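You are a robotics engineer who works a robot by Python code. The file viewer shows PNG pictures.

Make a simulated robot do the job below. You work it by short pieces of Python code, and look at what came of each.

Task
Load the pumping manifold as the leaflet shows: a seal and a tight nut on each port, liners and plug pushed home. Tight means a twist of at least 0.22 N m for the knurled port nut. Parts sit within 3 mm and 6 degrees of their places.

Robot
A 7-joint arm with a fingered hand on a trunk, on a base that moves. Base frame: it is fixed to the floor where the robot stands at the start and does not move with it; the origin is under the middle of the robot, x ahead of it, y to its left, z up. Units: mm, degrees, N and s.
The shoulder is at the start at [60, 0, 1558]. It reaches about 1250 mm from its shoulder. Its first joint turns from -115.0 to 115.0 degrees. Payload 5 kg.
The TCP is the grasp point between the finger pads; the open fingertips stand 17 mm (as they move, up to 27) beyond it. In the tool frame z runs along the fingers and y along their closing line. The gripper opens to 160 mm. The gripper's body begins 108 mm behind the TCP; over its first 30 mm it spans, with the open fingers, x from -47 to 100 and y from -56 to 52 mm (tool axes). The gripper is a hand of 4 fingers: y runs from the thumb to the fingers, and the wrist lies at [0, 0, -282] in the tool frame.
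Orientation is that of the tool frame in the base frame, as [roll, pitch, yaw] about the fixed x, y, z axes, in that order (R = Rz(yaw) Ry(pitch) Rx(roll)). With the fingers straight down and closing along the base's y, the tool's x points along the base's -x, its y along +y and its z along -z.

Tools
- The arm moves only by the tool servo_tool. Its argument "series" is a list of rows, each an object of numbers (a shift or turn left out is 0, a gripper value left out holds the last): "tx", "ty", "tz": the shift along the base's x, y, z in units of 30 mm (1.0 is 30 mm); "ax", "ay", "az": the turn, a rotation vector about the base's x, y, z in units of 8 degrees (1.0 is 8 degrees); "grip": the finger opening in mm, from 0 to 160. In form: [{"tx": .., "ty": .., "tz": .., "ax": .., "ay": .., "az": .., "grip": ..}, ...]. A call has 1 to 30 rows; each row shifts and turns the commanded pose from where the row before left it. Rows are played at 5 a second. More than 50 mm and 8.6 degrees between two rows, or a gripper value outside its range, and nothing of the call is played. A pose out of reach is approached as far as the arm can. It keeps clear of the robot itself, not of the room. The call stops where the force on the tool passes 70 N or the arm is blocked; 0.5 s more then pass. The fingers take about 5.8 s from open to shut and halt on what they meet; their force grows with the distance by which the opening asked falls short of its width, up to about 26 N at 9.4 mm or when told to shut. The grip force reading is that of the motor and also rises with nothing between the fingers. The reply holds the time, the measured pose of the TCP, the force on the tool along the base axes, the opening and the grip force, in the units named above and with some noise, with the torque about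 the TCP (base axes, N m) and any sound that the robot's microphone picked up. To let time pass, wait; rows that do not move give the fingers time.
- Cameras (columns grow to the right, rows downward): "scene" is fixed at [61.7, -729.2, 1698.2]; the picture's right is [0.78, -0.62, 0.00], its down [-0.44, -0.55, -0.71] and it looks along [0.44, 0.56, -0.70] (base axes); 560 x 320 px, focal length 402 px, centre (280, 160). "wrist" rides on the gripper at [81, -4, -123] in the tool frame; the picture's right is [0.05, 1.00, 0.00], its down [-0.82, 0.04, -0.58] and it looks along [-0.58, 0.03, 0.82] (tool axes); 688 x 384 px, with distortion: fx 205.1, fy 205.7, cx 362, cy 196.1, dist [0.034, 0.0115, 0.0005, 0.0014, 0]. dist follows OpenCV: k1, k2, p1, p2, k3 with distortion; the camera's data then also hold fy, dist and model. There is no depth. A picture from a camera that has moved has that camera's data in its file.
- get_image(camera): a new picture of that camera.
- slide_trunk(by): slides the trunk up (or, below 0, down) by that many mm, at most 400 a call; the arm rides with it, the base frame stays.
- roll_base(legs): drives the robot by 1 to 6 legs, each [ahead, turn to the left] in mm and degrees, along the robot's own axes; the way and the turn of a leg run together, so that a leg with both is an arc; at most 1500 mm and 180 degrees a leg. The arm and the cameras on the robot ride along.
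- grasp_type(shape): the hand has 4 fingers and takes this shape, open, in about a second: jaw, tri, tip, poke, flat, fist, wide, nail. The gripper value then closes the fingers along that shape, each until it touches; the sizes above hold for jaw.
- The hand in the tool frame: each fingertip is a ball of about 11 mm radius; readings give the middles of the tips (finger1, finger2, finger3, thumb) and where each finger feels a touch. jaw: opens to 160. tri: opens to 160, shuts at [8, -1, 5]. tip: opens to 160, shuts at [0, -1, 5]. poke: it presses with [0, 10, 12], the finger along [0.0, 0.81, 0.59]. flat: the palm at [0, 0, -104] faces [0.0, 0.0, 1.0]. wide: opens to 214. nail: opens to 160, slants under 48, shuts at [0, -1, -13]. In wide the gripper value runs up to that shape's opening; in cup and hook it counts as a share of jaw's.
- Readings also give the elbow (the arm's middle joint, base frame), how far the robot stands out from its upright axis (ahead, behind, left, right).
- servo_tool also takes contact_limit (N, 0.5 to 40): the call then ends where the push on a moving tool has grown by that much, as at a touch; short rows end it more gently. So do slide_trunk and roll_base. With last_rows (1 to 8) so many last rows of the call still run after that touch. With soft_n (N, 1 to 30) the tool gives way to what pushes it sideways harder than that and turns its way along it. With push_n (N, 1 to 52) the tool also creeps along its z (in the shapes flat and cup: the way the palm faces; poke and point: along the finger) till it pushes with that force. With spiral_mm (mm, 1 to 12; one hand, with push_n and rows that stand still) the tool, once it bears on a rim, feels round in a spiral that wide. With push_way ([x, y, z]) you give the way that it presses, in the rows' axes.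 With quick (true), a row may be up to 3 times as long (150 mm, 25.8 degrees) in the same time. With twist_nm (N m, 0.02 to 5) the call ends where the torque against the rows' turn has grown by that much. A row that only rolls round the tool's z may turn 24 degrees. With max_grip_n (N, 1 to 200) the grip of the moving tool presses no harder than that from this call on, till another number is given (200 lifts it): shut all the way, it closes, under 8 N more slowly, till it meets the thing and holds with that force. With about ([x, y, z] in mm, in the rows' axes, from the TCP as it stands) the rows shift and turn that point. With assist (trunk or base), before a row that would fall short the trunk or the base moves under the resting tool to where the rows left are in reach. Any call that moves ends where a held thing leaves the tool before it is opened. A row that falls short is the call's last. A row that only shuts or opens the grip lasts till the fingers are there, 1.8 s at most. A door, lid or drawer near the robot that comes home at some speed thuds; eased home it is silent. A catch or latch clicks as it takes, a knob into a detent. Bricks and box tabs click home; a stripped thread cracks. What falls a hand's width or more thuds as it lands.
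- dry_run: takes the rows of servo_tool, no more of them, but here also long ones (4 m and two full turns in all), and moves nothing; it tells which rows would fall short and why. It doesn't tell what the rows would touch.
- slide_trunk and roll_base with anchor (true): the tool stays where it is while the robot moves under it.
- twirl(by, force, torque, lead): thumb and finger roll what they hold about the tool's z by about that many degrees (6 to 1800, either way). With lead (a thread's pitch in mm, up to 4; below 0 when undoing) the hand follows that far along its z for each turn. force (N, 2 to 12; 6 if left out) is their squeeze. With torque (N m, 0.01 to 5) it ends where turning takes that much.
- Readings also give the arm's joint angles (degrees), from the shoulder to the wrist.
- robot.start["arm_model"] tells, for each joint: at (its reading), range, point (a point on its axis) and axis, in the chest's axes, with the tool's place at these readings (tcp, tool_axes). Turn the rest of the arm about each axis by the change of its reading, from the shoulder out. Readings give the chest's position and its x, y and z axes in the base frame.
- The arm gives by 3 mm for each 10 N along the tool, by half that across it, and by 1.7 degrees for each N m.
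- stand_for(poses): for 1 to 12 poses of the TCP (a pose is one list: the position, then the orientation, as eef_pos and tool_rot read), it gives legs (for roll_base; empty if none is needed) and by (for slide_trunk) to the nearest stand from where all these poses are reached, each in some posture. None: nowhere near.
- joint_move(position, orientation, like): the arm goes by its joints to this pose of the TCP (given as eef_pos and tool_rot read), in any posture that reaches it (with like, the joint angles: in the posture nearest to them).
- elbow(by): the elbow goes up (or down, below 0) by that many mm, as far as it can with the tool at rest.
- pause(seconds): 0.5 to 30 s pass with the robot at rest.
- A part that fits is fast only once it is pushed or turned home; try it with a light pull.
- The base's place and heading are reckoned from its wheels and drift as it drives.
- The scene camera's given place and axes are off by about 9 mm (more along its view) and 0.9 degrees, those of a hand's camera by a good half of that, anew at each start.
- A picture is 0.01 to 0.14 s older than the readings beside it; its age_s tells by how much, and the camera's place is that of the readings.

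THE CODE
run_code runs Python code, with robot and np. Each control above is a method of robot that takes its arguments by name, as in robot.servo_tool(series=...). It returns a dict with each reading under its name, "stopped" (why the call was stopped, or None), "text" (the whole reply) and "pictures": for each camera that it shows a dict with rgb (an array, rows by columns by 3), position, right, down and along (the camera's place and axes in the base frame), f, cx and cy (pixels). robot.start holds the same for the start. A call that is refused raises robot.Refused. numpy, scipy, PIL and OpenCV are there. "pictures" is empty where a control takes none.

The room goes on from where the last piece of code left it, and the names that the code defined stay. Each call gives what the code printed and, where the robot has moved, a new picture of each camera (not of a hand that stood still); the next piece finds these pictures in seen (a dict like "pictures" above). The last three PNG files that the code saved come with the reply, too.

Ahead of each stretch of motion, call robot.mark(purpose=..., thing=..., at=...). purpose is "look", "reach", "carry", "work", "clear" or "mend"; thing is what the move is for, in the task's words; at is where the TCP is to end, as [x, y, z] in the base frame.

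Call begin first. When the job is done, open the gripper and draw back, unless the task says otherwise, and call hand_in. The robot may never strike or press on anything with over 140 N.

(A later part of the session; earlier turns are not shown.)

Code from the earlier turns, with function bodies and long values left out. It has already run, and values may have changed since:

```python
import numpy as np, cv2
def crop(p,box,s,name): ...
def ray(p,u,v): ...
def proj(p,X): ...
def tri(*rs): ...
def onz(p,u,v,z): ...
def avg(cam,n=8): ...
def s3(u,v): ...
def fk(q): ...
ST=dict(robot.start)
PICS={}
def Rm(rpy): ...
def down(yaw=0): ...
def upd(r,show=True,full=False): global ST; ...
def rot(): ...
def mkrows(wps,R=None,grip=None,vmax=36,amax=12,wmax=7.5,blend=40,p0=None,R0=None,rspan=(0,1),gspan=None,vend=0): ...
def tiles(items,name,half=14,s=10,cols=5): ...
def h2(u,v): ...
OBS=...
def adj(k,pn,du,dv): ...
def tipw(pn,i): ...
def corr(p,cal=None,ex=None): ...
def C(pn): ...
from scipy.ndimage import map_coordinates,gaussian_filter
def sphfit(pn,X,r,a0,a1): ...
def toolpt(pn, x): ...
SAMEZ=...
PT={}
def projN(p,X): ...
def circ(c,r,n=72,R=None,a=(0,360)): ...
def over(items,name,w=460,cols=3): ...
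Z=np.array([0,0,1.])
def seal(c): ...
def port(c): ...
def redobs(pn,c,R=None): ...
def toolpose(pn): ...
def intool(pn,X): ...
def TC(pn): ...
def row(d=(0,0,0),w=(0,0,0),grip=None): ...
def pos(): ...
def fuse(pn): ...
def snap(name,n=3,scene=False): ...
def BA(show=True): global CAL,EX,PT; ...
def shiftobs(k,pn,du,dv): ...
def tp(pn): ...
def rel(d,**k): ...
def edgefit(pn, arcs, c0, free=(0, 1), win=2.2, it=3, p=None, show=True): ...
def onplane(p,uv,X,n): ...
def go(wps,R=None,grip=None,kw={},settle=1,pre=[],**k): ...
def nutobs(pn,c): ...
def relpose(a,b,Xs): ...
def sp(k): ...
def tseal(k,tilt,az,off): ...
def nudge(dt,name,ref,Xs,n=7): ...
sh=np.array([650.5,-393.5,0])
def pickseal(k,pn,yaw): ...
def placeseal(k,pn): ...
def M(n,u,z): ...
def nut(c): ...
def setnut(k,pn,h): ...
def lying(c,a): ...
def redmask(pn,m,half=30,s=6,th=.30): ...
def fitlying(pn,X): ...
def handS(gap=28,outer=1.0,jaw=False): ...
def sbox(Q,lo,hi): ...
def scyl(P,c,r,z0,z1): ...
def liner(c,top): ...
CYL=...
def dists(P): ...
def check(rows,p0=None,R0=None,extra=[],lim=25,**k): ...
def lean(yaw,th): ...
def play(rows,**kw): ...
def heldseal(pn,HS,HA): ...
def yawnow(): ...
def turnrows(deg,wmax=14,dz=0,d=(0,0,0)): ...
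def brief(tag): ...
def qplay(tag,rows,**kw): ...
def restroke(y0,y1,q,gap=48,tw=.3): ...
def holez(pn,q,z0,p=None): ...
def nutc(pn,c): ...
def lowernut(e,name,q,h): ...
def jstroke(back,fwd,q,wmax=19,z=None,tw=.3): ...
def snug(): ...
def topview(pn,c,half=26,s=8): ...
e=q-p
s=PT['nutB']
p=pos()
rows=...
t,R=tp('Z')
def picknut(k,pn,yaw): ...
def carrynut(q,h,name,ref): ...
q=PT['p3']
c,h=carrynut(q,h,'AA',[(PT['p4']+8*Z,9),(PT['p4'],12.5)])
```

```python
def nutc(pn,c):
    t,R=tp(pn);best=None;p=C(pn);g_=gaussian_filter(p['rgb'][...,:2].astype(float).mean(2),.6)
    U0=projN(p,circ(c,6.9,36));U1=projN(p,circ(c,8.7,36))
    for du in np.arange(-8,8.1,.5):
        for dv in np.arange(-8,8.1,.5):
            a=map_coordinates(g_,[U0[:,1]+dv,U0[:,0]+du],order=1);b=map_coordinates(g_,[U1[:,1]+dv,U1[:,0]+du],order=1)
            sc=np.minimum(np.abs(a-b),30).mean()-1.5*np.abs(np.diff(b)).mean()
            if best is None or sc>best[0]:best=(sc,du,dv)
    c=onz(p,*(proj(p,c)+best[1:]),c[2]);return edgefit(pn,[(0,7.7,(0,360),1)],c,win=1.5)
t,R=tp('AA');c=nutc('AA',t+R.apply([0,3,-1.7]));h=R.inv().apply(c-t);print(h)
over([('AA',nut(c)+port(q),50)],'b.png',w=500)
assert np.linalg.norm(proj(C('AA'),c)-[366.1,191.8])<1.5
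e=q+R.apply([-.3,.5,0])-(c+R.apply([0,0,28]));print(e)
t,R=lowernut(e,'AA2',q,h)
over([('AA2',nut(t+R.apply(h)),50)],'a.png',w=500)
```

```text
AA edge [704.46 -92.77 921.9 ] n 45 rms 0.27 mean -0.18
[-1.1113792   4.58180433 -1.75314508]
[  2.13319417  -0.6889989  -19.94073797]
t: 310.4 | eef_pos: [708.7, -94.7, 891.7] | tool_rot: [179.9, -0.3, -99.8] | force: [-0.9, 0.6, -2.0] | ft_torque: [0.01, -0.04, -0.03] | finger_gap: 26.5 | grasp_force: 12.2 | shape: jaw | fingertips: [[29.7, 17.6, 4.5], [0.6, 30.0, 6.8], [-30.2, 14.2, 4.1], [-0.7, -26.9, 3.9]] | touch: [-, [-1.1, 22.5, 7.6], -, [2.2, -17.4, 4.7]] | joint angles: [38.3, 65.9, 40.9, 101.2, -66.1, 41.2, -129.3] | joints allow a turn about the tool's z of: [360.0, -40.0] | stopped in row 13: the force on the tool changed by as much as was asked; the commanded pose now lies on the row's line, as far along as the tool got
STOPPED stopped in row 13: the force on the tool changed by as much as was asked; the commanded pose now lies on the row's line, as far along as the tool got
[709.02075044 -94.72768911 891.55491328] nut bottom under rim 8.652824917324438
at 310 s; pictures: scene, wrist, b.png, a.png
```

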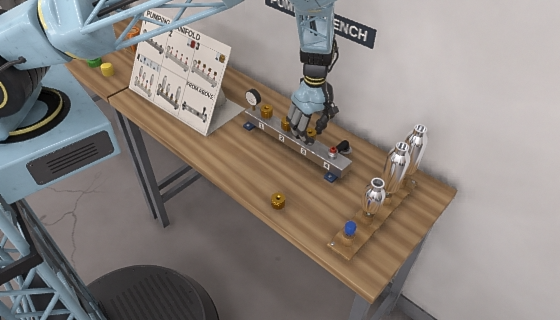

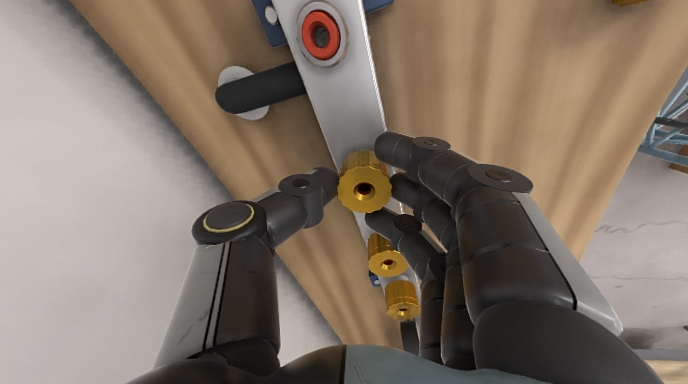

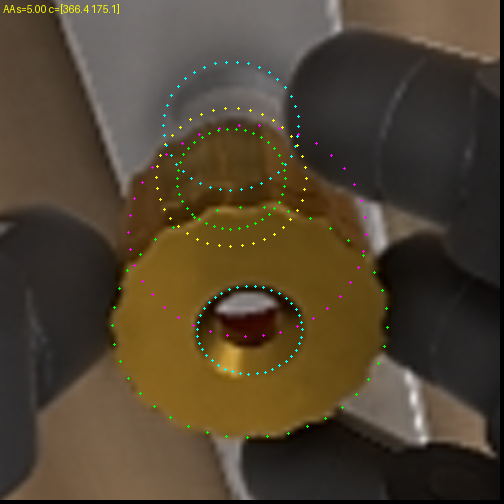

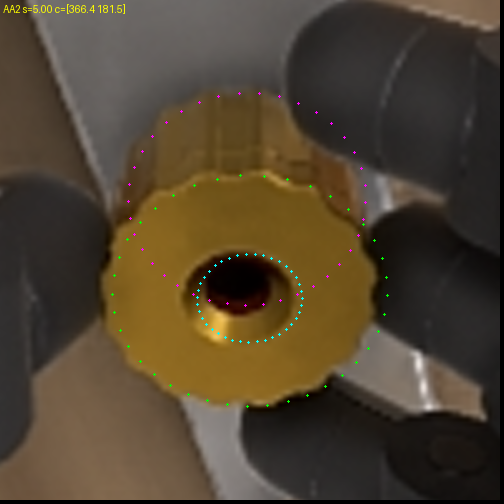

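```python
def rundown(q,h):
    robot.mark(purpose='work',thing='knurled port nut',at=[q[0],q[1],887])
    ab=rot().apply([0,2.0,0])
    r=qplay('turn',turnrows(-330,wmax=19,dz=-1.0),twist_nm=.3,about=[float(x) for x in ab])
    if r['stopped']:return r
    for z in(891,890):
        r=jstroke(330,330,q,z=z)
        if r['stopped']:return r
    d=.5*(q-pos());d[2]=.7*(888-pos()[2])
    r=qplay('back',[row(grip=47)]+turnrows(330,wmax=23.5,d=d))
    r=qplay('last',[row(grip=5)]+turnrows(-120,wmax=17,dz=-.5)[:-1]+[row([0,0,-.03],[0,0,-7])]*20,twist_nm=.36,max_grip_n=24)
    return r
r=rundown(q,h)
snap('AA3');over([('AA3',nut(q+15*Z),50)],'a.png',w=500)
```

```text
turn 314.6 [710.3 -93.2 890.7] yaw 109.9 F [-4.6, 2.5, -4.0] T [0.05, 0.05, 0.01] gap 26.4 11.9 None ['touch: [-, [-0.8, 22.5, 6.8], -, [1.3, -16.0, 5.0]]']
back 320.1 [709.4 -94.4 889.5] yaw 80.5 F [-0.6, -0.3, 0.8] T [0.04, 0.01, 0.03] gap 46.1 0.0 None []
turn 325.3 [710.1 -92.  888.1] yaw 110.5 F [5.1, 0.7, -0.1] T [-0.03, 0.02, 0.06] gap 27.7 15.5 None ['touch: [-, [-0.6, 22.7, 7.3], -, [1.2, -15.8, 4.4]]']
back 331.2 [706.8 -96.5 890.1] yaw 80.3 F [0.9, 0.1, -0.2] T [0.0, -0.02, 0.0] gap 46.4 0.0 None []
turn 336.4 [709.4 -95.  889. ] yaw 110.2 F [4.4, -0.4, 0.2] T [-0.02, 0.04, 0.03] gap 28.2 17.2 None ['touch: [-, [-1.6, 21.7, 5.3], -, [-1.4, -16.9, 4.6]]']
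back 342.4 [705.6 -95.4 888.8] yaw 80.3 F [-0.1, -0.5, -0.7] T [0.01, -0.01, 0.02] gap 46.9 0.0 None []
last 346.7 [702.1 -94.6 888.1] yaw -59.5 F [-3.6, -1.1, 2.1] T [0.07, -0.09, 0.19] gap 24.8 23.9 stopped in row 14: the torque grew by the amount asked; the commanded pose is now the measured one ['touch: [-, [-1.2, 23.8, 7.0], -, [-0.2, -15.0, 5.8]]']
at 347 s; pictures: scene, wrist, a.png
```

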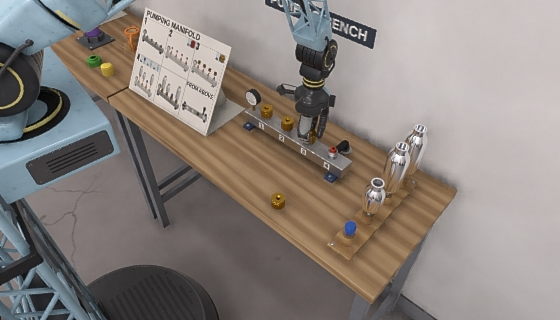

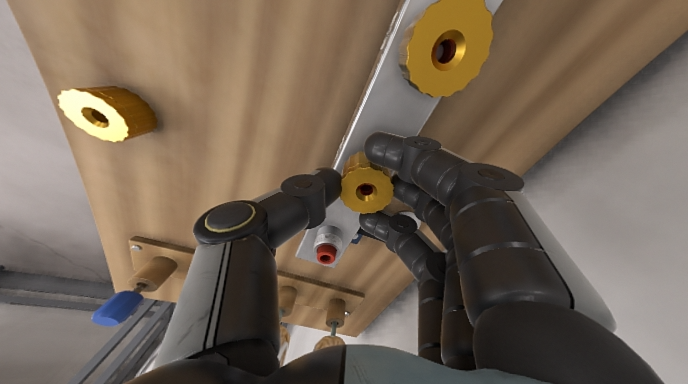

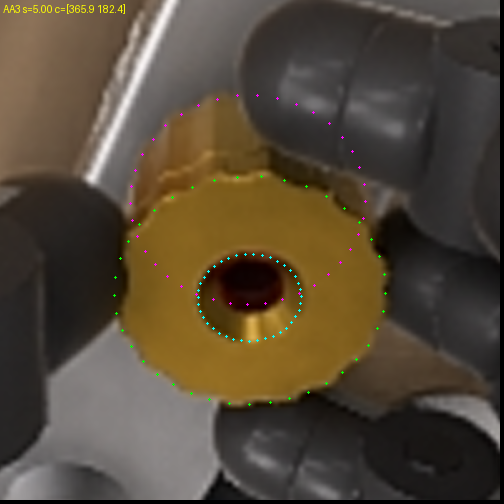

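```python
def snug():
    t0=ST['ft_torque'][2];ab=rot().apply([0,4,0]);return qplay('snug',[row(w=[0,0,-1.8])]*12,twist_nm=float(max(.1,.42-t0)),about=[float(x) for x in ab])
r=snug()
```

```text
snug 347.8 [700.5 -94.4 887.9] yaw -62.6 F [-2.2, -2.5, 1.6] T [0.02, -0.06, 0.27] gap 24.8 23.6 stopped in row 4: the torque grew by the amount asked; the commanded pose is now the measured one ['touch: [-, [-2.1, 23.4, 7.3], [-21.3, 9.0, 4.6], [0.4, -14.6, 5.1]]']
at 348 s; pictures: scene, wrist
```

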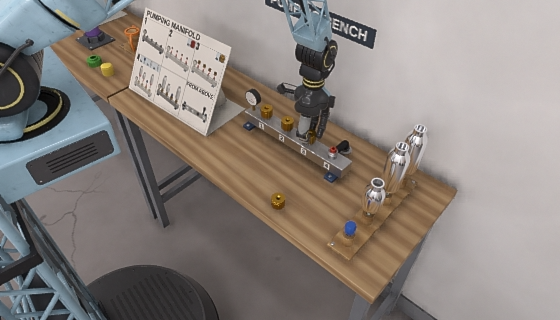

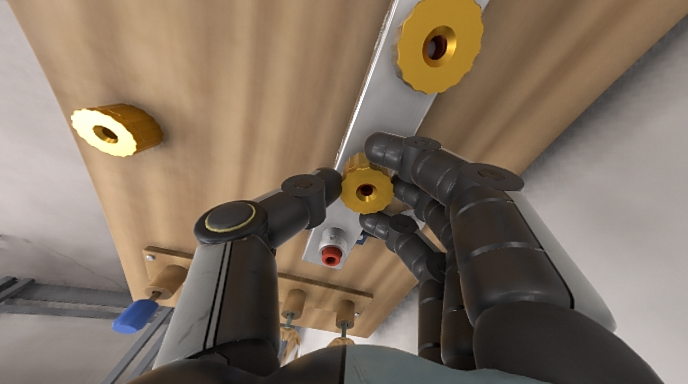

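```python
CYL['p3']=[(PT['p3'],20,848,889.5)]
def letgo_nut(q):
    p=pos();robot.mark(purpose='clear',thing='knurled port nut',at=[q[0],q[1],920]);e=q-p;e[2]=0
    return qplay('open',[row(grip=50),row(e*.7)])
r=letgo_nut(q)
s=PT['nutC'];p=pos();robot.mark(purpose='reach',thing='knurled port nut',at=[s[0],s[1],826])
rows=mkrows([[p[0],p[1],928],[s[0],s[1],915],[s[0],s[1],858]],down(5),vmax=28,amax=9,wmax=8.5,blend=[18,45],rspan=(.12,.97))
X,R=check(rows,gap=50,jaw=True)
r=qplay('to nut',rows+[row()]);snap('AB')
h=picknut('nutC','AB',5) if False else None
t,R=tp('AB');c=nutc('AB',[s[0],s[1],828.7]);print(t)
over([('AB',nut(c),50)],'a.png',w=500)
```

```text
open 349.5 [706.6 -93.9 887.8] yaw -63.1 F [-0.2, 0.1, 0.8] T [0.0, -0.01, -0.01] gap 51.0 0.1 None []
14 {'p3': (4.2, 'mid', 0), 'nutC': (17.0, 'mid', 13)}
to nut 352.9 [ 505.8 -191.   857.1] yaw 5.2 F [0.2, 0.5, 0.1] T [-0.01, 0.01, 0.03] gap 50.7 0.0 None []
AB edge [ 505.63 -190.31  828.7 ] n 40 rms 0.13 mean -0.16
[ 505.85566686 -190.61462451  857.73218909]
at 353 s; pictures: scene, wrist, a.png
```

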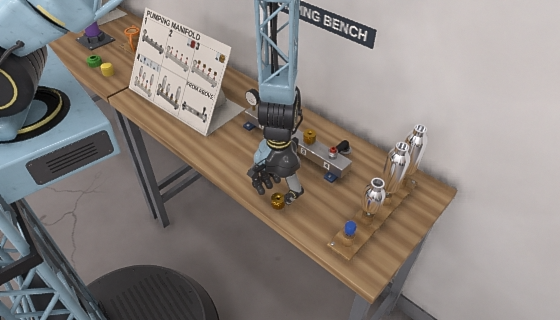

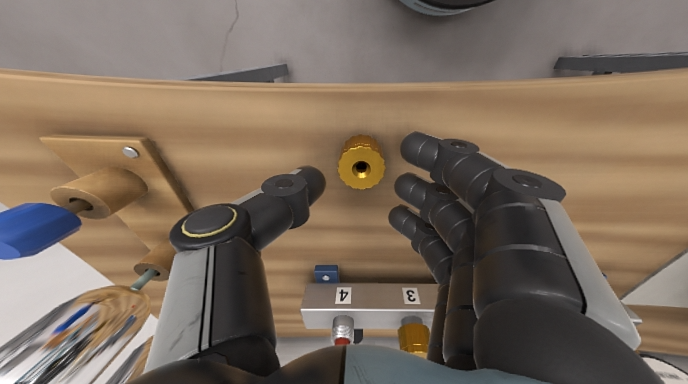

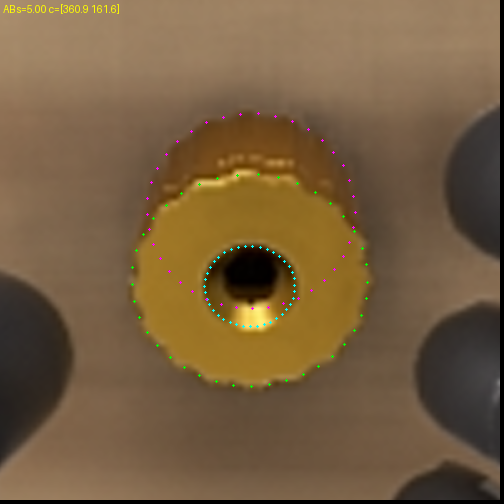

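```python
def picknut(k,pn,yaw):
    t,R=tp(pn);c=nutc(pn,[PT[k][0],PT[k][1],828.7]);assert np.linalg.norm((c-PT[k])[:2])<3
    e=c+R.apply([0,-1.2,0])-t;e[2]=826.2-t[2]
    r=qplay('grip',rel(e,R=down(yaw),vmax=12,amax=6)+[row(grip=22),row(grip=22)],max_grip_n=12)
    snap(pn+'2');t,R=tp(pn+'2');c=nutc(pn+'2',c);h=R.inv().apply(c-t);print(t,'held',h)
    assert 22<r['finger_gap']<42 and r['grasp_force']>8 and abs(h[0])<3 and abs(h[1])<6
    CYL.pop(k);return h
h=picknut('nutC','AB',5);q=PT['p4']
p=pos();o=q-down(70).apply(h)
robot.mark(purpose='carry',thing='knurled port nut',at=[q[0],q[1],892])
rows=mkrows([[p[0],p[1],915],[o[0],o[1],942],[o[0],o[1],920]],down(70),vmax=28,amax=8,wmax=8.5,blend=[45,16],rspan=(.08,.95));check(rows,gap=36,jaw=True,extra=[[0,0,8,21]])
r=qplay('carry',rows+[row(),row()]);snap('AC',scene=True);t,R=tp('AC');print(t)
c=nutc('AC',t+R.apply(h));h=R.inv().apply(c-t);print(h,c-q)
over([('AC',nut(c)+port(q),50),('ACs',nut(c)+port(q))],'a.png',w=600)
check(turnrows(-360),[q[0],q[1],887],down(70),gap=48,jaw=True,lim=80)
```

```text
AB edge [ 505.63 -190.31  828.7 ] n 40 rms 0.13 mean -0.16
grip 355.8 [ 504.9 -191.4  826.5] yaw 5.1 F [0.1, -1.3, 0.4] T [0.0, 0.01, 0.0] gap 30.6 12.8 None ['touch: [-, [1.4, 22.0, 5.3], -, [0.3, -18.3, 3.7]]']
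AB2 edge [ 505.62 -188.04  828.7 ] n 41 rms 0.22 mean -0.21
[ 504.41917005 -190.53874145  827.03374604] held [-1.40298091  2.38946385 -1.67406508]
15 {'table': (-1.4, 'held', 0), 'p4': (9.0, 'held', 14)}
carry 359.3 [ 723.7 -186.2  920.6] yaw 69.8 F [0.0, 0.4, -1.8] T [-0.02, -0.01, 0.03] gap 28.9 11.9 None ['touch: [-, [0.4, 23.9, 6.4], -, [-0.1, -16.6, 3.3]]']
[ 723.84662722 -185.72573445  920.96100651]
AC edge [ 721.24 -183.88  922.6 ] n 45 rms 0.29 mean -0.13
[-0.84103625  3.0831637  -1.63833514] [ 0.47568571 -0.88258018 48.66620949]
27 {'table': (69.3, 'thumb', 26), 'manifold': (21.5, 'thumb', 1), 'hose': (25.0, 'thumb', 20), 'p3': (2.6, 'f3', 2), 'p4': (10.6, 'mid', 15), 'tall1': (67.1, 'cam', 24), 'wall': (76.7, 'cam', 18)}
at 359 s; pictures: scene, wrist, a.png
```

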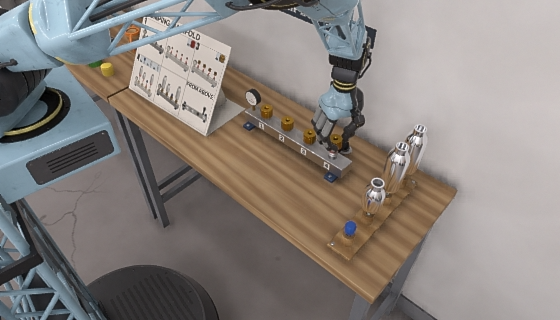

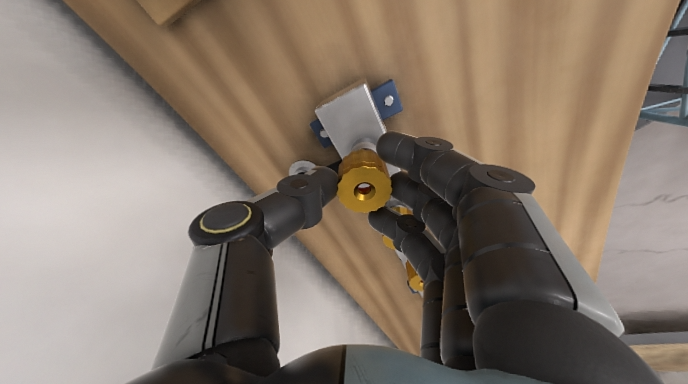

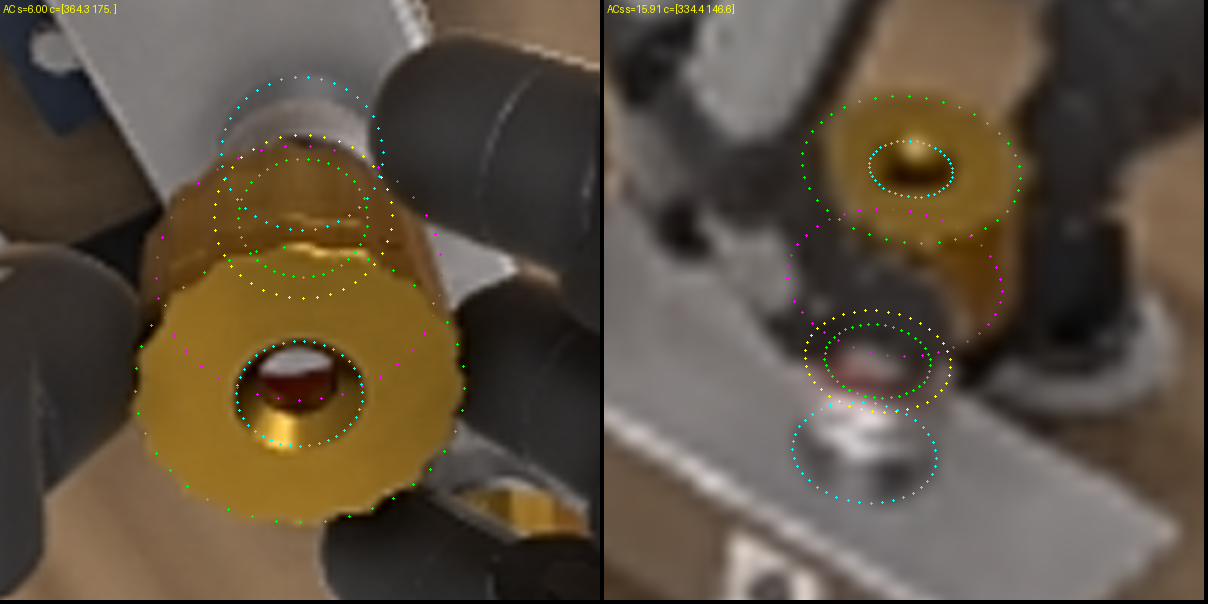

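```python
e=q-(c+R.apply([0,-1.4,28]));print(e)
t,R=lowernut(e,'AC2',q,h);c=nutc('AC2',t+R.apply(h));print(c-q)
over([('AC2',nut(c),50)],'a.png',w=600)
```

```text
[ -1.85228082   1.26729579 -20.66769203]
t: 362.6 | eef_pos: [722.7, -185.5, 891.8] | tool_rot: [179.7, 0.3, -110.1] | force: [0.5, 0.7, -0.2] | ft_torque: [0.01, 0.1, -0.01] | finger_gap: 28.9 | grasp_force: 12.1 | shape: jaw | fingertips: [[30.3, 19.5, 5.0], [-0.6, 30.0, 6.9], [-29.9, 17.7, 4.8], [-0.2, -28.4, 4.3]] | touch: [-, [0.6, 21.3, 7.7], -, [-0.2, -17.6, 4.1]] | joint angles: [44.1, 67.1, 40.4, 96.1, -62.0, 42.3, -131.2] | joints allow a turn about the tool's z of: [360.0, -40.0] | stopped in row 14: the force on the tool changed by as much as was asked; the commanded pose now lies on the row's line, as far along as the tool got
STOPPED stopped in row 14: the force on the tool changed by as much as was asked; the commanded pose now lies on the row's line, as far along as the tool got
[ 722.56550043 -184.86649871  891.93988431] nut bottom under rim 8.355571059391764
AC2 edge [ 721.07 -183.39  893.6 ] n 45 rms 0.33 mean -0.13
[ 0.30545982 -0.39624103 19.66620949]
at 363 s; pictures: scene, wrist, a.png
```

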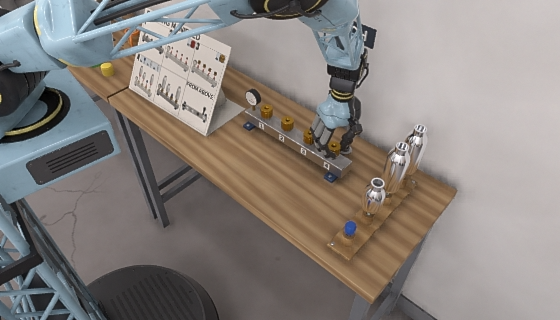

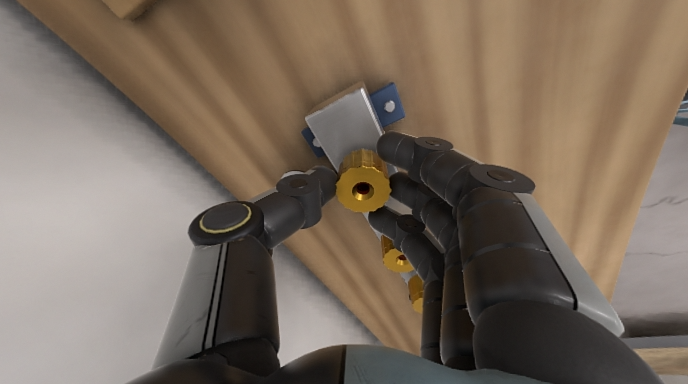

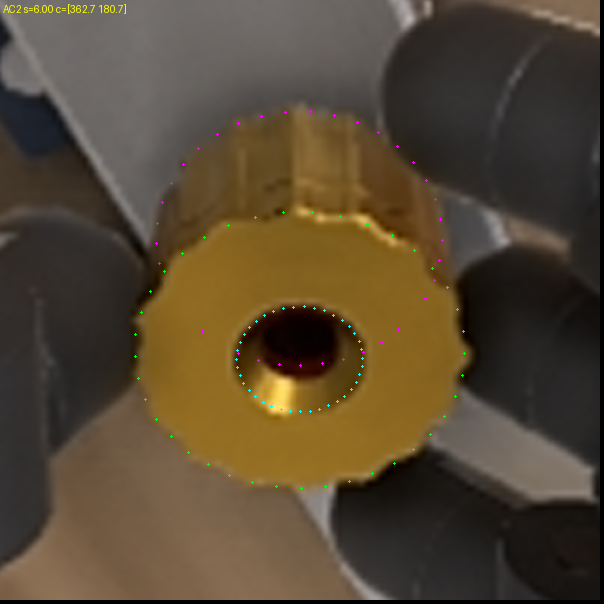

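```python
r=rundown(q,h)
if r['stopped'] and 'torque' in r['stopped'] and r['grasp_force']>19: r=snug()
snap('AC3',scene=True);over([('AC3',nut(q+15*Z),50)],'a.png',w=500)
```

```text
turn 366.7 [ 722.5 -183.3  890.9] yaw 99.6 F [0.7, 1.0, 0.9] T [0.0, -0.01, 0.03] gap 28.7 12.0 None ['touch: [-, [0.2, 22.1, 5.8], -, [-0.1, -17.8, 4.5]]']
back 371.8 [ 721.5 -182.7  889.9] yaw 69.9 F [-0.7, 0.1, 0.5] T [0.0, 0.01, -0.02] gap 46.9 0.1 None []
turn 377.1 [ 722.9 -181.6  888.7] yaw 99.8 F [5.8, 0.6, -0.4] T [-0.03, 0.08, 0.05] gap 29.1 17.2 None ['touch: [-, [1.2, 21.9, 7.3], -, [-1.2, -17.0, 4.3]]']
back 382.6 [ 720.  -180.3  890.2] yaw 69.8 F [0.4, 1.1, 0.7] T [-0.05, -0.03, 0.02] gap 47.0 0.1 None []
turn 387.7 [ 722.3 -182.2  889.2] yaw 99.1 F [4.9, 1.4, 1.4] T [0.01, -0.05, 0.04] gap 27.5 14.9 None ['touch: [-, [0.3, 21.0, 7.5], -, [-1.8, -17.7, 5.3]]']
back 393.3 [ 719.2 -182.9  887.5] yaw 69.7 F [-0.2, 0.1, -0.2] T [0.0, 0.0, 0.02] gap 47.6 0.0 None []
last 397.9 [ 716.7 -183.3  886.5] yaw -79.5 F [-1.2, -1.6, 0.0] T [0.02, -0.11, 0.17] gap 24.2 24.4 stopped in row 15: the torque grew by the amount asked; the commanded pose is now the measured one ['touch: [-, [-0.1, 23.7, 8.1], -, [0.4, -15.9, 4.3]]']
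snug 399.0 [ 717.1 -183.3  887. ] yaw -82.2 F [-2.7, -1.0, 1.0] T [0.01, -0.05, 0.28] gap 24.2 24.3 stopped in row 3: the torque grew by the amount asked; the commanded pose is now the measured one ['touch: [-, [-1.1, 23.3, 8.4], -, [0.7, -16.3, 3.7]]']
at 399 s; pictures: scene, wrist, a.png
```

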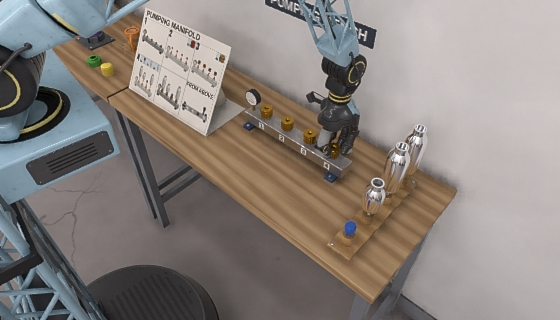

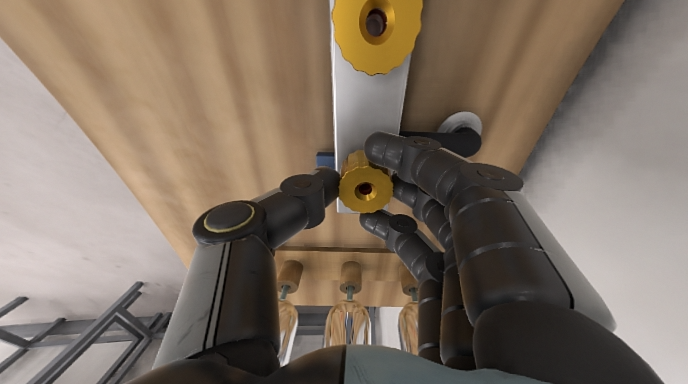

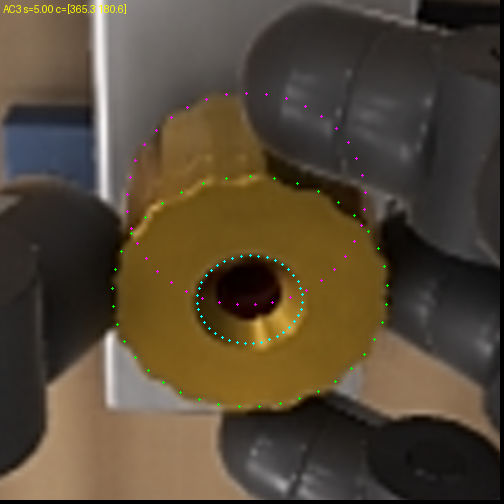

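```python
H0=np.array([561.6,-405,0]);H3=np.array([827.3,-368.5,0]);HP=[H0+(H3-H0)*i/3 for i in range(4)]
def holder(c): return [(c+836*Z,15),(c+836*Z,5.5),(c+807*Z,15)]
over([('C',holder(HP[0])+[(HP[0]+884*Z,10)]),('B',holder(HP[0])+[(HP[0]+884*Z,10)]),('C',holder(HP[1])+[(HP[1]+858*Z,4)]),('AC3',holder(HP[1])+[(HP[1]+858*Z,4)]),('AC3',holder(HP[2])+[(HP[2]+858*Z,4)]),('C',holder(HP[2])+[(HP[2]+858*Z,4)]),('O2',holder(HP[2])+[(HP[2]+858*Z,4)]),('O2',holder(HP[3])+[(HP[3]+858*Z,4)]),('AA3',holder(HP[3])+[(HP[3]+858*Z,4)])],'a.png')
crop(PICS['AC3'],(265,250,435,360),8,'b.png');crop(PICS['A'],(240,205,330,310),10,'c.png')
```

```text
at 399 s; pictures: a.png, b.png, c.png
```

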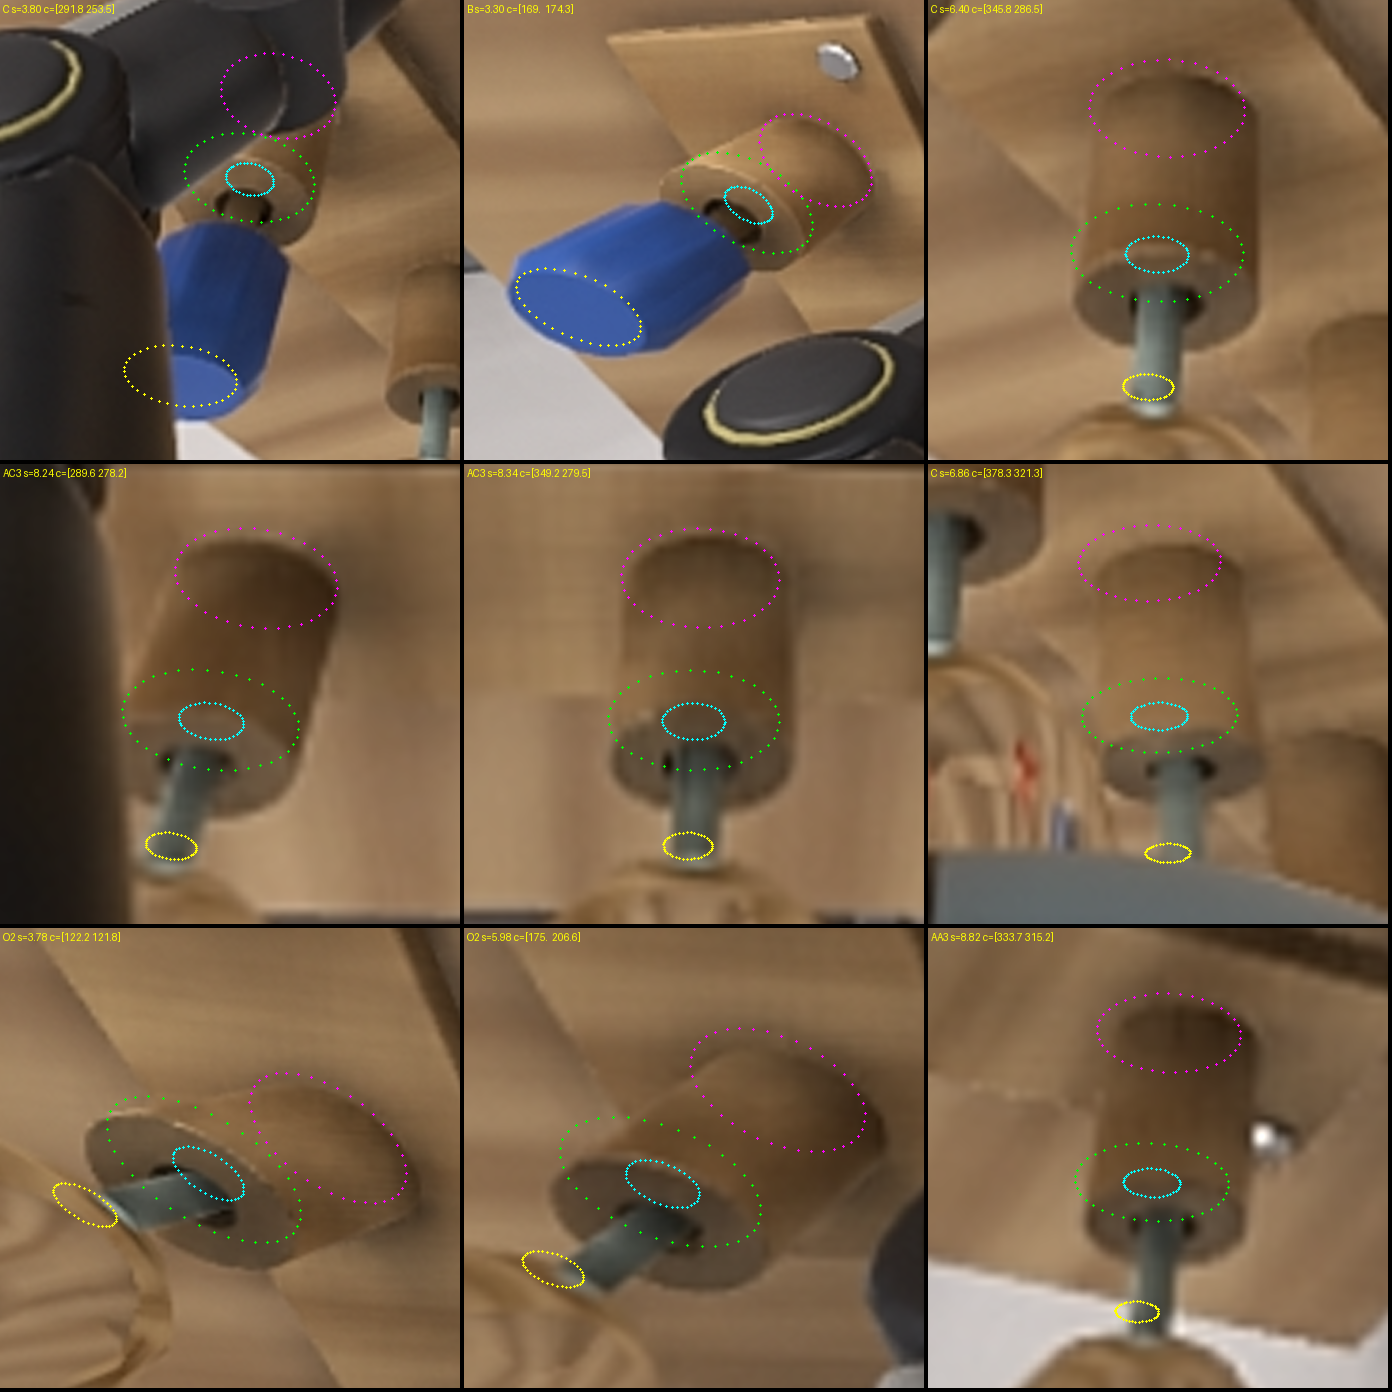

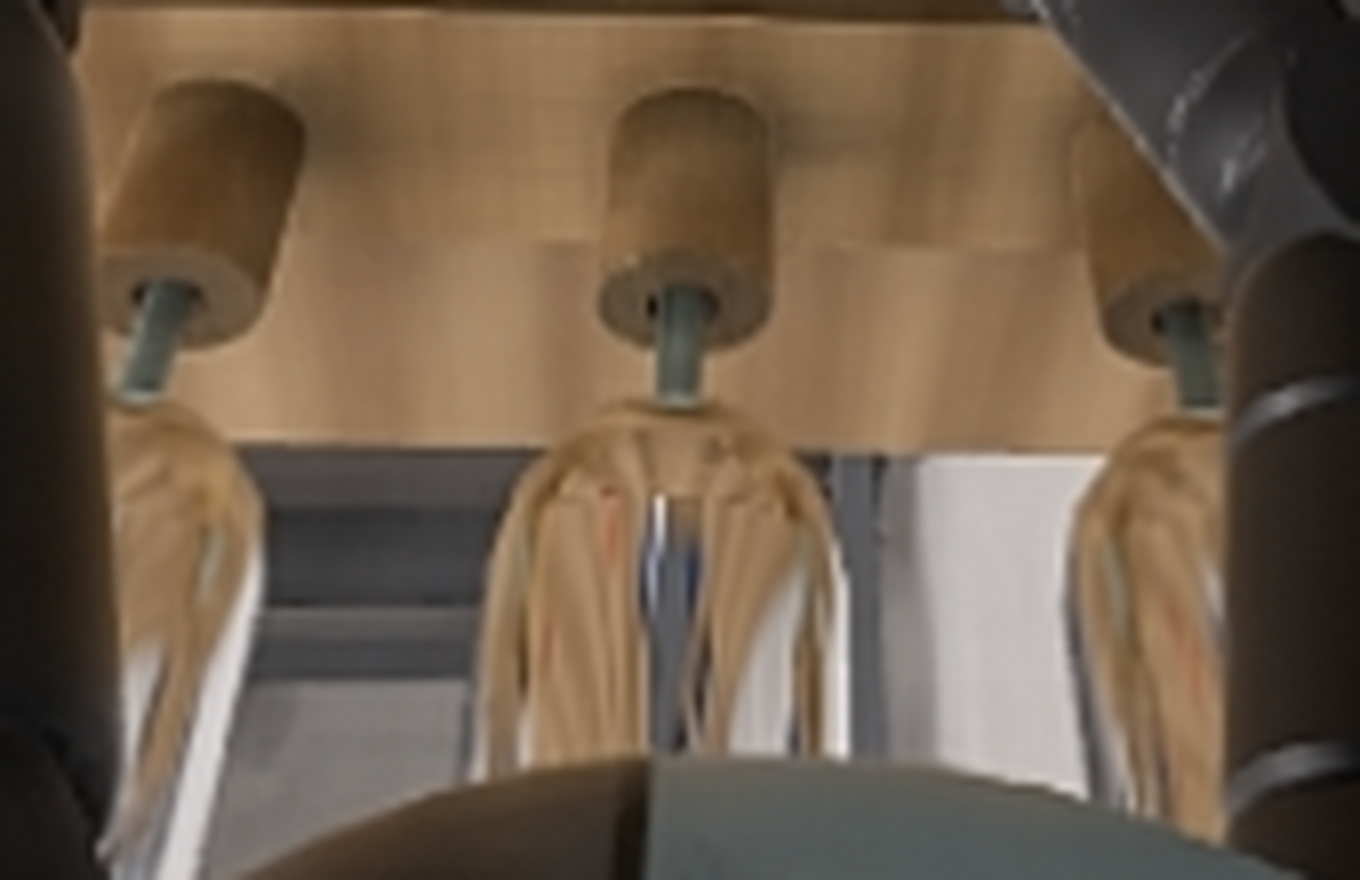

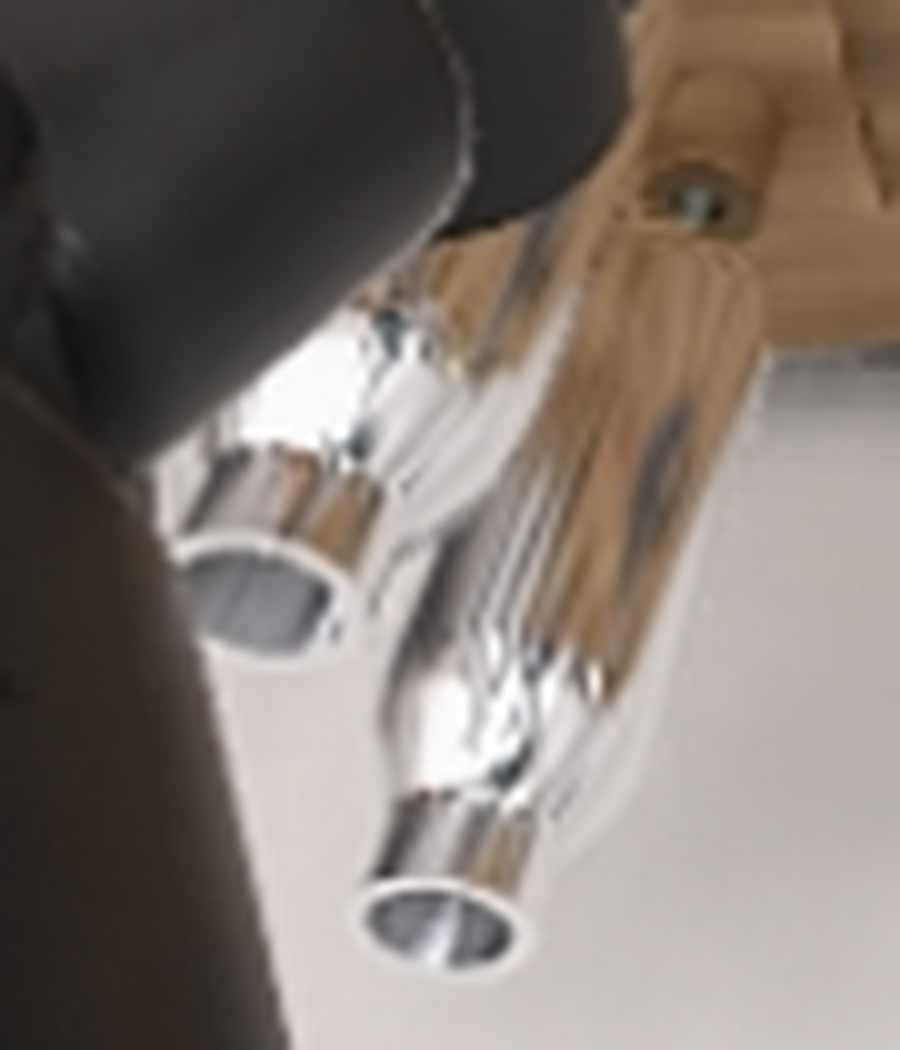

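```python
OBS['h0']={'C':(295.7,247.4),'B':(180.8,171.3)};OBS['h1']={'C':(347.05,297.4),'AC3':(285.7,286.8)}
OBS['h2']={'AC3':(349.9,287.8),'C':(381.65,332.2),'O2':(112.7,131.9)};OBS['h3']={'O2':(169.5,218.0),'AA3':(334.3,322.6),'A':(309.5,224.5)}
OBS['foot4']['O2']=(334.2,105.6)
for i,pns in [(1,['V6','Y5','Y6','Y8']),(2,['Y5','Y6','Y8','AA3']),(3,['AA3','AC3']),(4,['AC3'])]:
    k='n%d'%i;PT[k]=PT['p%d'%i]+15*Z;OBS[k]={pn:tuple(proj(C(pn),nutc(pn,PT[k]))) for pn in pns}
SAMEZ+= [['h0','h1','h2','h3'],['n1','n2','n3','n4']]
tiles([('O2','foot4',OBS['foot4']['O2'])],'b.png')
import time;t0=time.time();BA();print(time.time()-t0)
```

```text
V6 edge [678.79  84.93 889.  ] n 51 rms 0.11 mean -0.24
Y5 edge [679.02  84.22 889.  ] n 51 rms 0.14 mean -0.4
Y6 edge [678.59  84.94 889.  ] n 51 rms 0.13 mean -0.39
Y8 edge [678.42  84.83 889.  ] n 47 rms 0.34 mean -0.16
Y5 edge [692.61  -5.19 889.  ] n 43 rms 0.14 mean -0.25
Y6 edge [692.01  -4.49 889.  ] n 51 rms 0.1 mean -0.2
Y8 edge [692.19  -4.56 889.  ] n 51 rms 0.12 mean -0.24
AA3 edge [693.22  -4.47 889.  ] n 42 rms 0.43 mean -0.18
AA3 edge [706.97 -93.77 889.  ] n 39 rms 0.26 mean -0.12
AC3 edge [706.92 -93.69 889.  ] n 40 rms 0.44 mean -0.22
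AC3 edge [ 720.55 -183.44  888.9 ] n 34 rms 0.31 mean -0.19
sealN [ 525.1 -333.6  815.7] {}
sealM [ 628.7 -253.7  815.7] {}
sealR [ 646.7 -295.9  815.7] {}
nutC [ 505.2 -190.5  829.3] {}
nutB [512.5 -45.5 829.2] {}
nutA [551.8 108.9 829.2] {}
screw [ 529.  -385.5  811. ] {}
foot4 [ 685.6 -213.5  814.3] {}
foot1 [633.1 128.5 814.3] {}
p4 [ 720.4 -183.   874.1] {}
p2 [692.9  -4.9 874.1] {}
p1 [679.1  84.1 874.1] {}
corner [ 505.1 -550.4  794.8] {'W0': [-0.0, 0.7], 'Bs': [-0.7, 0.4]}
plug [ 561.3 -405.   885.4] {'Bs': [0.1, -0.6]}
tall1 [ 737.9 -381.9 1029.5] {}
tall2 [ 826.9 -368.3 1029.5] {}
mfc [ 704.1 -239.4  849.6] {}
p3 [706.6 -94.  874.1] {}
sealL [602.1  40.8 815.8] {}
nutD [734.4 263.6 829.2] {}
lie [786.1 -56.9 809.3] {}
h0 [ 561.5 -403.7  844.4] {}
h1 [ 650.3 -390.6  844.3] {}
h2 [ 739.9 -377.2  844.4] {}
h3 [ 828.6 -363.8  844.4] {}
n1 [679.3  84.8 889.7] {}
n2 [692.9  -4.2 889.7] {}
n3 [706.7 -93.1 889.7] {}
n4 [ 720.2 -182.   889.7] {}
cal [  1.21   1.71  -1.83   0.29   0.02  -0.44  -0.03   5.71 -10.63  -1.1
   1.02   0.25]
{'A': [0.3, 0.1, 0.0, 0.0, -0.0, -0.0], 'B': [0.0, 0.7, 0.1, -0.0, -0.0, 0.1], 'C': [-0.0, 0.4, 0.2, -0.0, 0.0, -0.0], 'W0': [0.1, 0.1, 0.0, -0.0, 0.0, -0.1], 'D': [-0.3, -0.3, 0.0, 0.0, -0.0, 0.0], 'F': [0.2, -0.2, 1.1, -0.0, 0.1, -0.0], 'G': [-0.1, 0.4, -0.1, -0.0, -0.0, 0.1], 'J': [0.0, -0.3, -0.6, 0.0, 0.0, 0.0], 'K': [-0.1, 0.1, -0.7, 0.0, -0.0, -0.0], 'L': [0.3, 0.3, 0.0, -0.0, 0.0, 0.0], 'M': [0.1, 0.1, -0.3, 0.0, 0.0, -0.0], 'N': [0.3, -0.5, -0.0, 0.0, 0.0, 0.0], 'O': [0.2, -0.0, -0.0, 0.0, 0.0, 0.0], 'P': [0.1, -0.1, -0.2, 0.0, 0.0, -0.0], 'P6': [0.1, -0.2, -0.2, 0.0, 0.0, -0.0], 'Q': [-0.2, 0.0, 0.0, -0.0, -0.0, -0.0], 'R3': [0.4, 0.2, 0.9, 0.0, 0.0, 0.1], 'T': [-0.5, -0.1, -0.8, 0.0, -0.0, -0.1], 'T2': [0.2, -0.4, -0.1, -0.1, 0.0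, -0.0], 'AA3': [0.0, -0.2, -0.1, 0.0, 0.0, -0.0], 'AC3': [-0.1, -0.5, 0.1, 0.0, 0.0, -0.0], 'O2': [-0.2, 0.2, 0.2, -0.0, -0.0, 0.1], 'U': [0.5, -0.0, 0.0, 0.0, 0.0, -0.0], 'V6': [0.3, 0.3, 0.0, -0.0, 0.0, -0.0], 'Y5': [-0.1, -0.3, -0.2, 0.0, -0.0, -0.0], 'Y6': [0.3, -0.1, 0.0, 0.0, 0.0, -0.0], 'Y8': [0.1, -0.2, -0.1, 0.0, -0.0, 0.0]}
3.498871088027954
at 399 s; pictures: b.png
```

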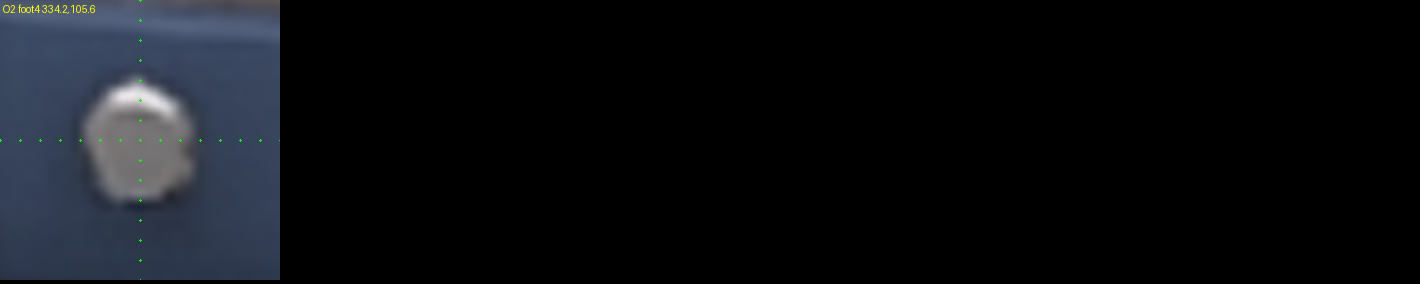

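```python
CYL['p4']=[(PT['p4'],20,848,889.5)]
q=PT['p4'];p=pos();robot.mark(purpose='clear',thing='knurled port nut',at=[q[0],q[1],925]);e=q-p;e[2]=0
r=qplay('open',[row(grip=50),row(e*.7)]+rel([0,0,38],vmax=16,amax=8))
s=PT['plug'];robot.mark(purpose='reach',thing='plug',at=[s[0],s[1],878])
r=upd(robot.grasp_type(shape='tip'),show=False)
p=pos();rows=mkrows([[590,-250,950],[s[0]-4,s[1]+30,935],[s[0],s[1],912]],down(18),grip=40,vmax=16,amax=6,wmax=8.5,blend=[60,25],rspan=(0,.6))
X,R=check(rows[:6],gap=150,lim=40);X,R=check(rows[6:12],X,R,gap=130,lim=40);X,R=check(rows[12:18],X,R,gap=100,lim=40);X,R=check(rows[18:],X,R,gap=60,lim=40);check(rel([0,0,-34]),X,R,gap=40,outer=0,lim=40)
```

```text
open 401.8 [ 719.4 -182.7  923.9] yaw -82.5 F [-0.3, 0.6, -1.1] T [0.0, -0.03, -0.01] gap 49.6 0.0 None []
6 {'p4': (30.2, 'mid', 4)}
6 {'p4': (33.5, 'mid', 0), 'short': (22.9, 'thumb', 5)}
6 {'short': (15.5, 'thumb', 2), 'plug': (35.6, 'thumb', 5)}
5 {'plug': (21.9, 'thumb', 3), 'short': (31.7, 'thumb', 0)}
4 {'plug': (4.3, 'thumb', 3), 'short': (36.6, 'body', 3)}
at 403 s; pictures: scene, wrist
```

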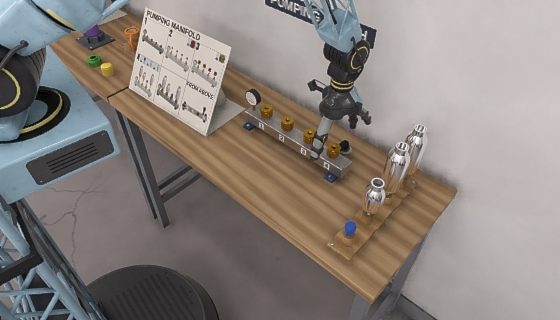

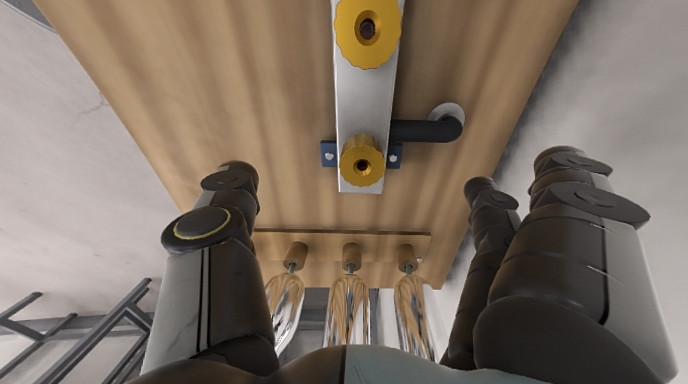

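```python
snap('AD',n=8,scene=True)
rows=mkrows([[560,-240,950],[s[0]-6,s[1]+30,935],[s[0],s[1],912]],down(10),grip=40,vmax=18,amax=6,wmax=8.5,blend=[60,25],rspan=(0,.6))
X,R=check(rows[:6],gap=150,lim=40);X,R=check(rows[6:12],X,R,gap=130,lim=40);X,R=check(rows[12:18],X,R,gap=100,lim=40);X,R=check(rows[18:],X,R,gap=60,lim=40);check(rel([0,0,-34]),X,R,gap=40,outer=0,lim=40)
r=qplay('to plug',rows+[row(),row()]);snap('AE');print(tp('AE')[0])
def plugm(c,R=None):
    a=Z if R is None else R.apply(Z);return [(c,10,R),(c-3*a,12.5,R),(c-28*a,12.5,R)]
over([('AE',plugm(s)+[(PT['h0'],15),(PT['h0'],5.5)],35)],'a.png',w=700)
```

```text
6 {'p4': (29.4, 'mid', 4)}
6 {'p4': (36.7, 'mid', 0)}
6 {'short': (38.1, 'thumb', 3), 'plug': (33.3, 'thumb', 5)}
4 {'plug': (21.8, 'thumb', 2)}
4 {'plug': (4.3, 'thumb', 2), 'short': (37.3, 'body', 3)}
to plug 407.6 [ 561.3 -405.4  912.4] yaw 10.0 F [0.1, 0.2, 0.2] T [0.01, 0.01, -0.01] gap 39.8 0.0 None []
[ 561.26134636 -405.98505081  912.7867107 ]
at 408 s; pictures: scene, wrist, a.png
```

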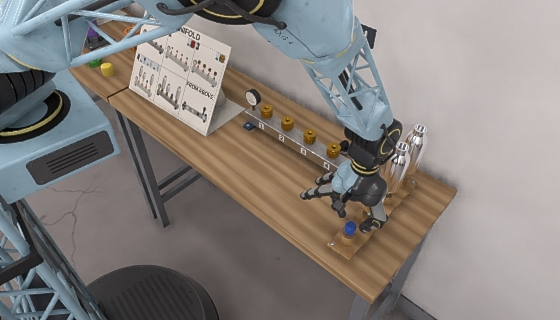

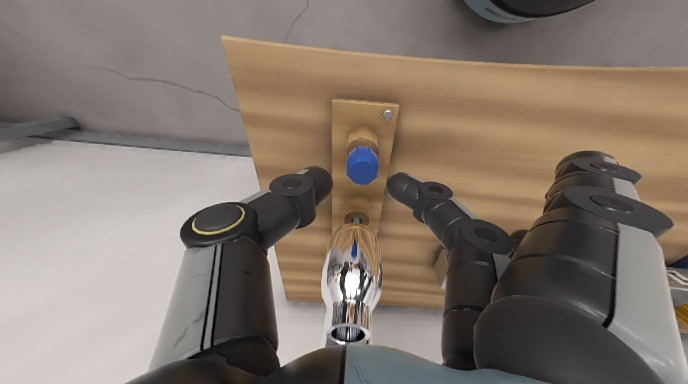

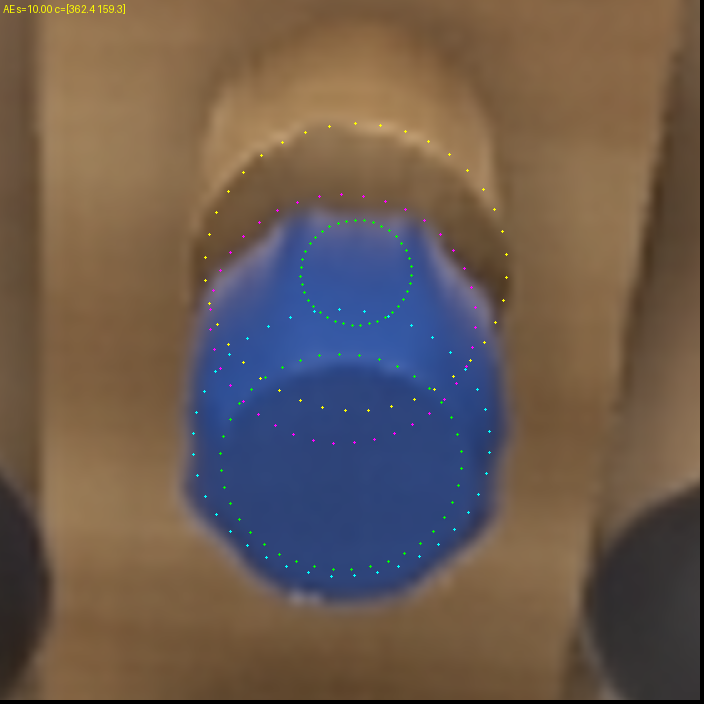

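```python
shiftobs('plug','AE',.1,1.8);shiftobs('h0','AE',-.5,.2)
PT['short']=sh+968*Z;OBS['short']={'ADs':tuple(proj(C('ADs'),PT['short'])),'AE':(348.5,334.0)}
BA(False);print(PT['plug'],PT['h0'],PT['short'])
def mouth(c,r=16.5): return [(c,r),(c,r-3.5)]
over([('AE',mouth(PT['short'])),('ADs',mouth(PT['short'])),('AE',plugm(PT['plug'])),('C',plugm(PT['plug'])),('B',plugm(PT['plug'])),('AA3',plugm(PT['plug']))],'a.png')
crop(PICS['AE'],(305,195,400,355),7,'b.png')
```

```text
[ 561.46933547 -404.85190129  885.81087307] [ 561.59297474 -404.02677616  844.19223477] [ 649.91763594 -393.55112584  969.02456449]
at 408 s; pictures: a.png, b.png
```

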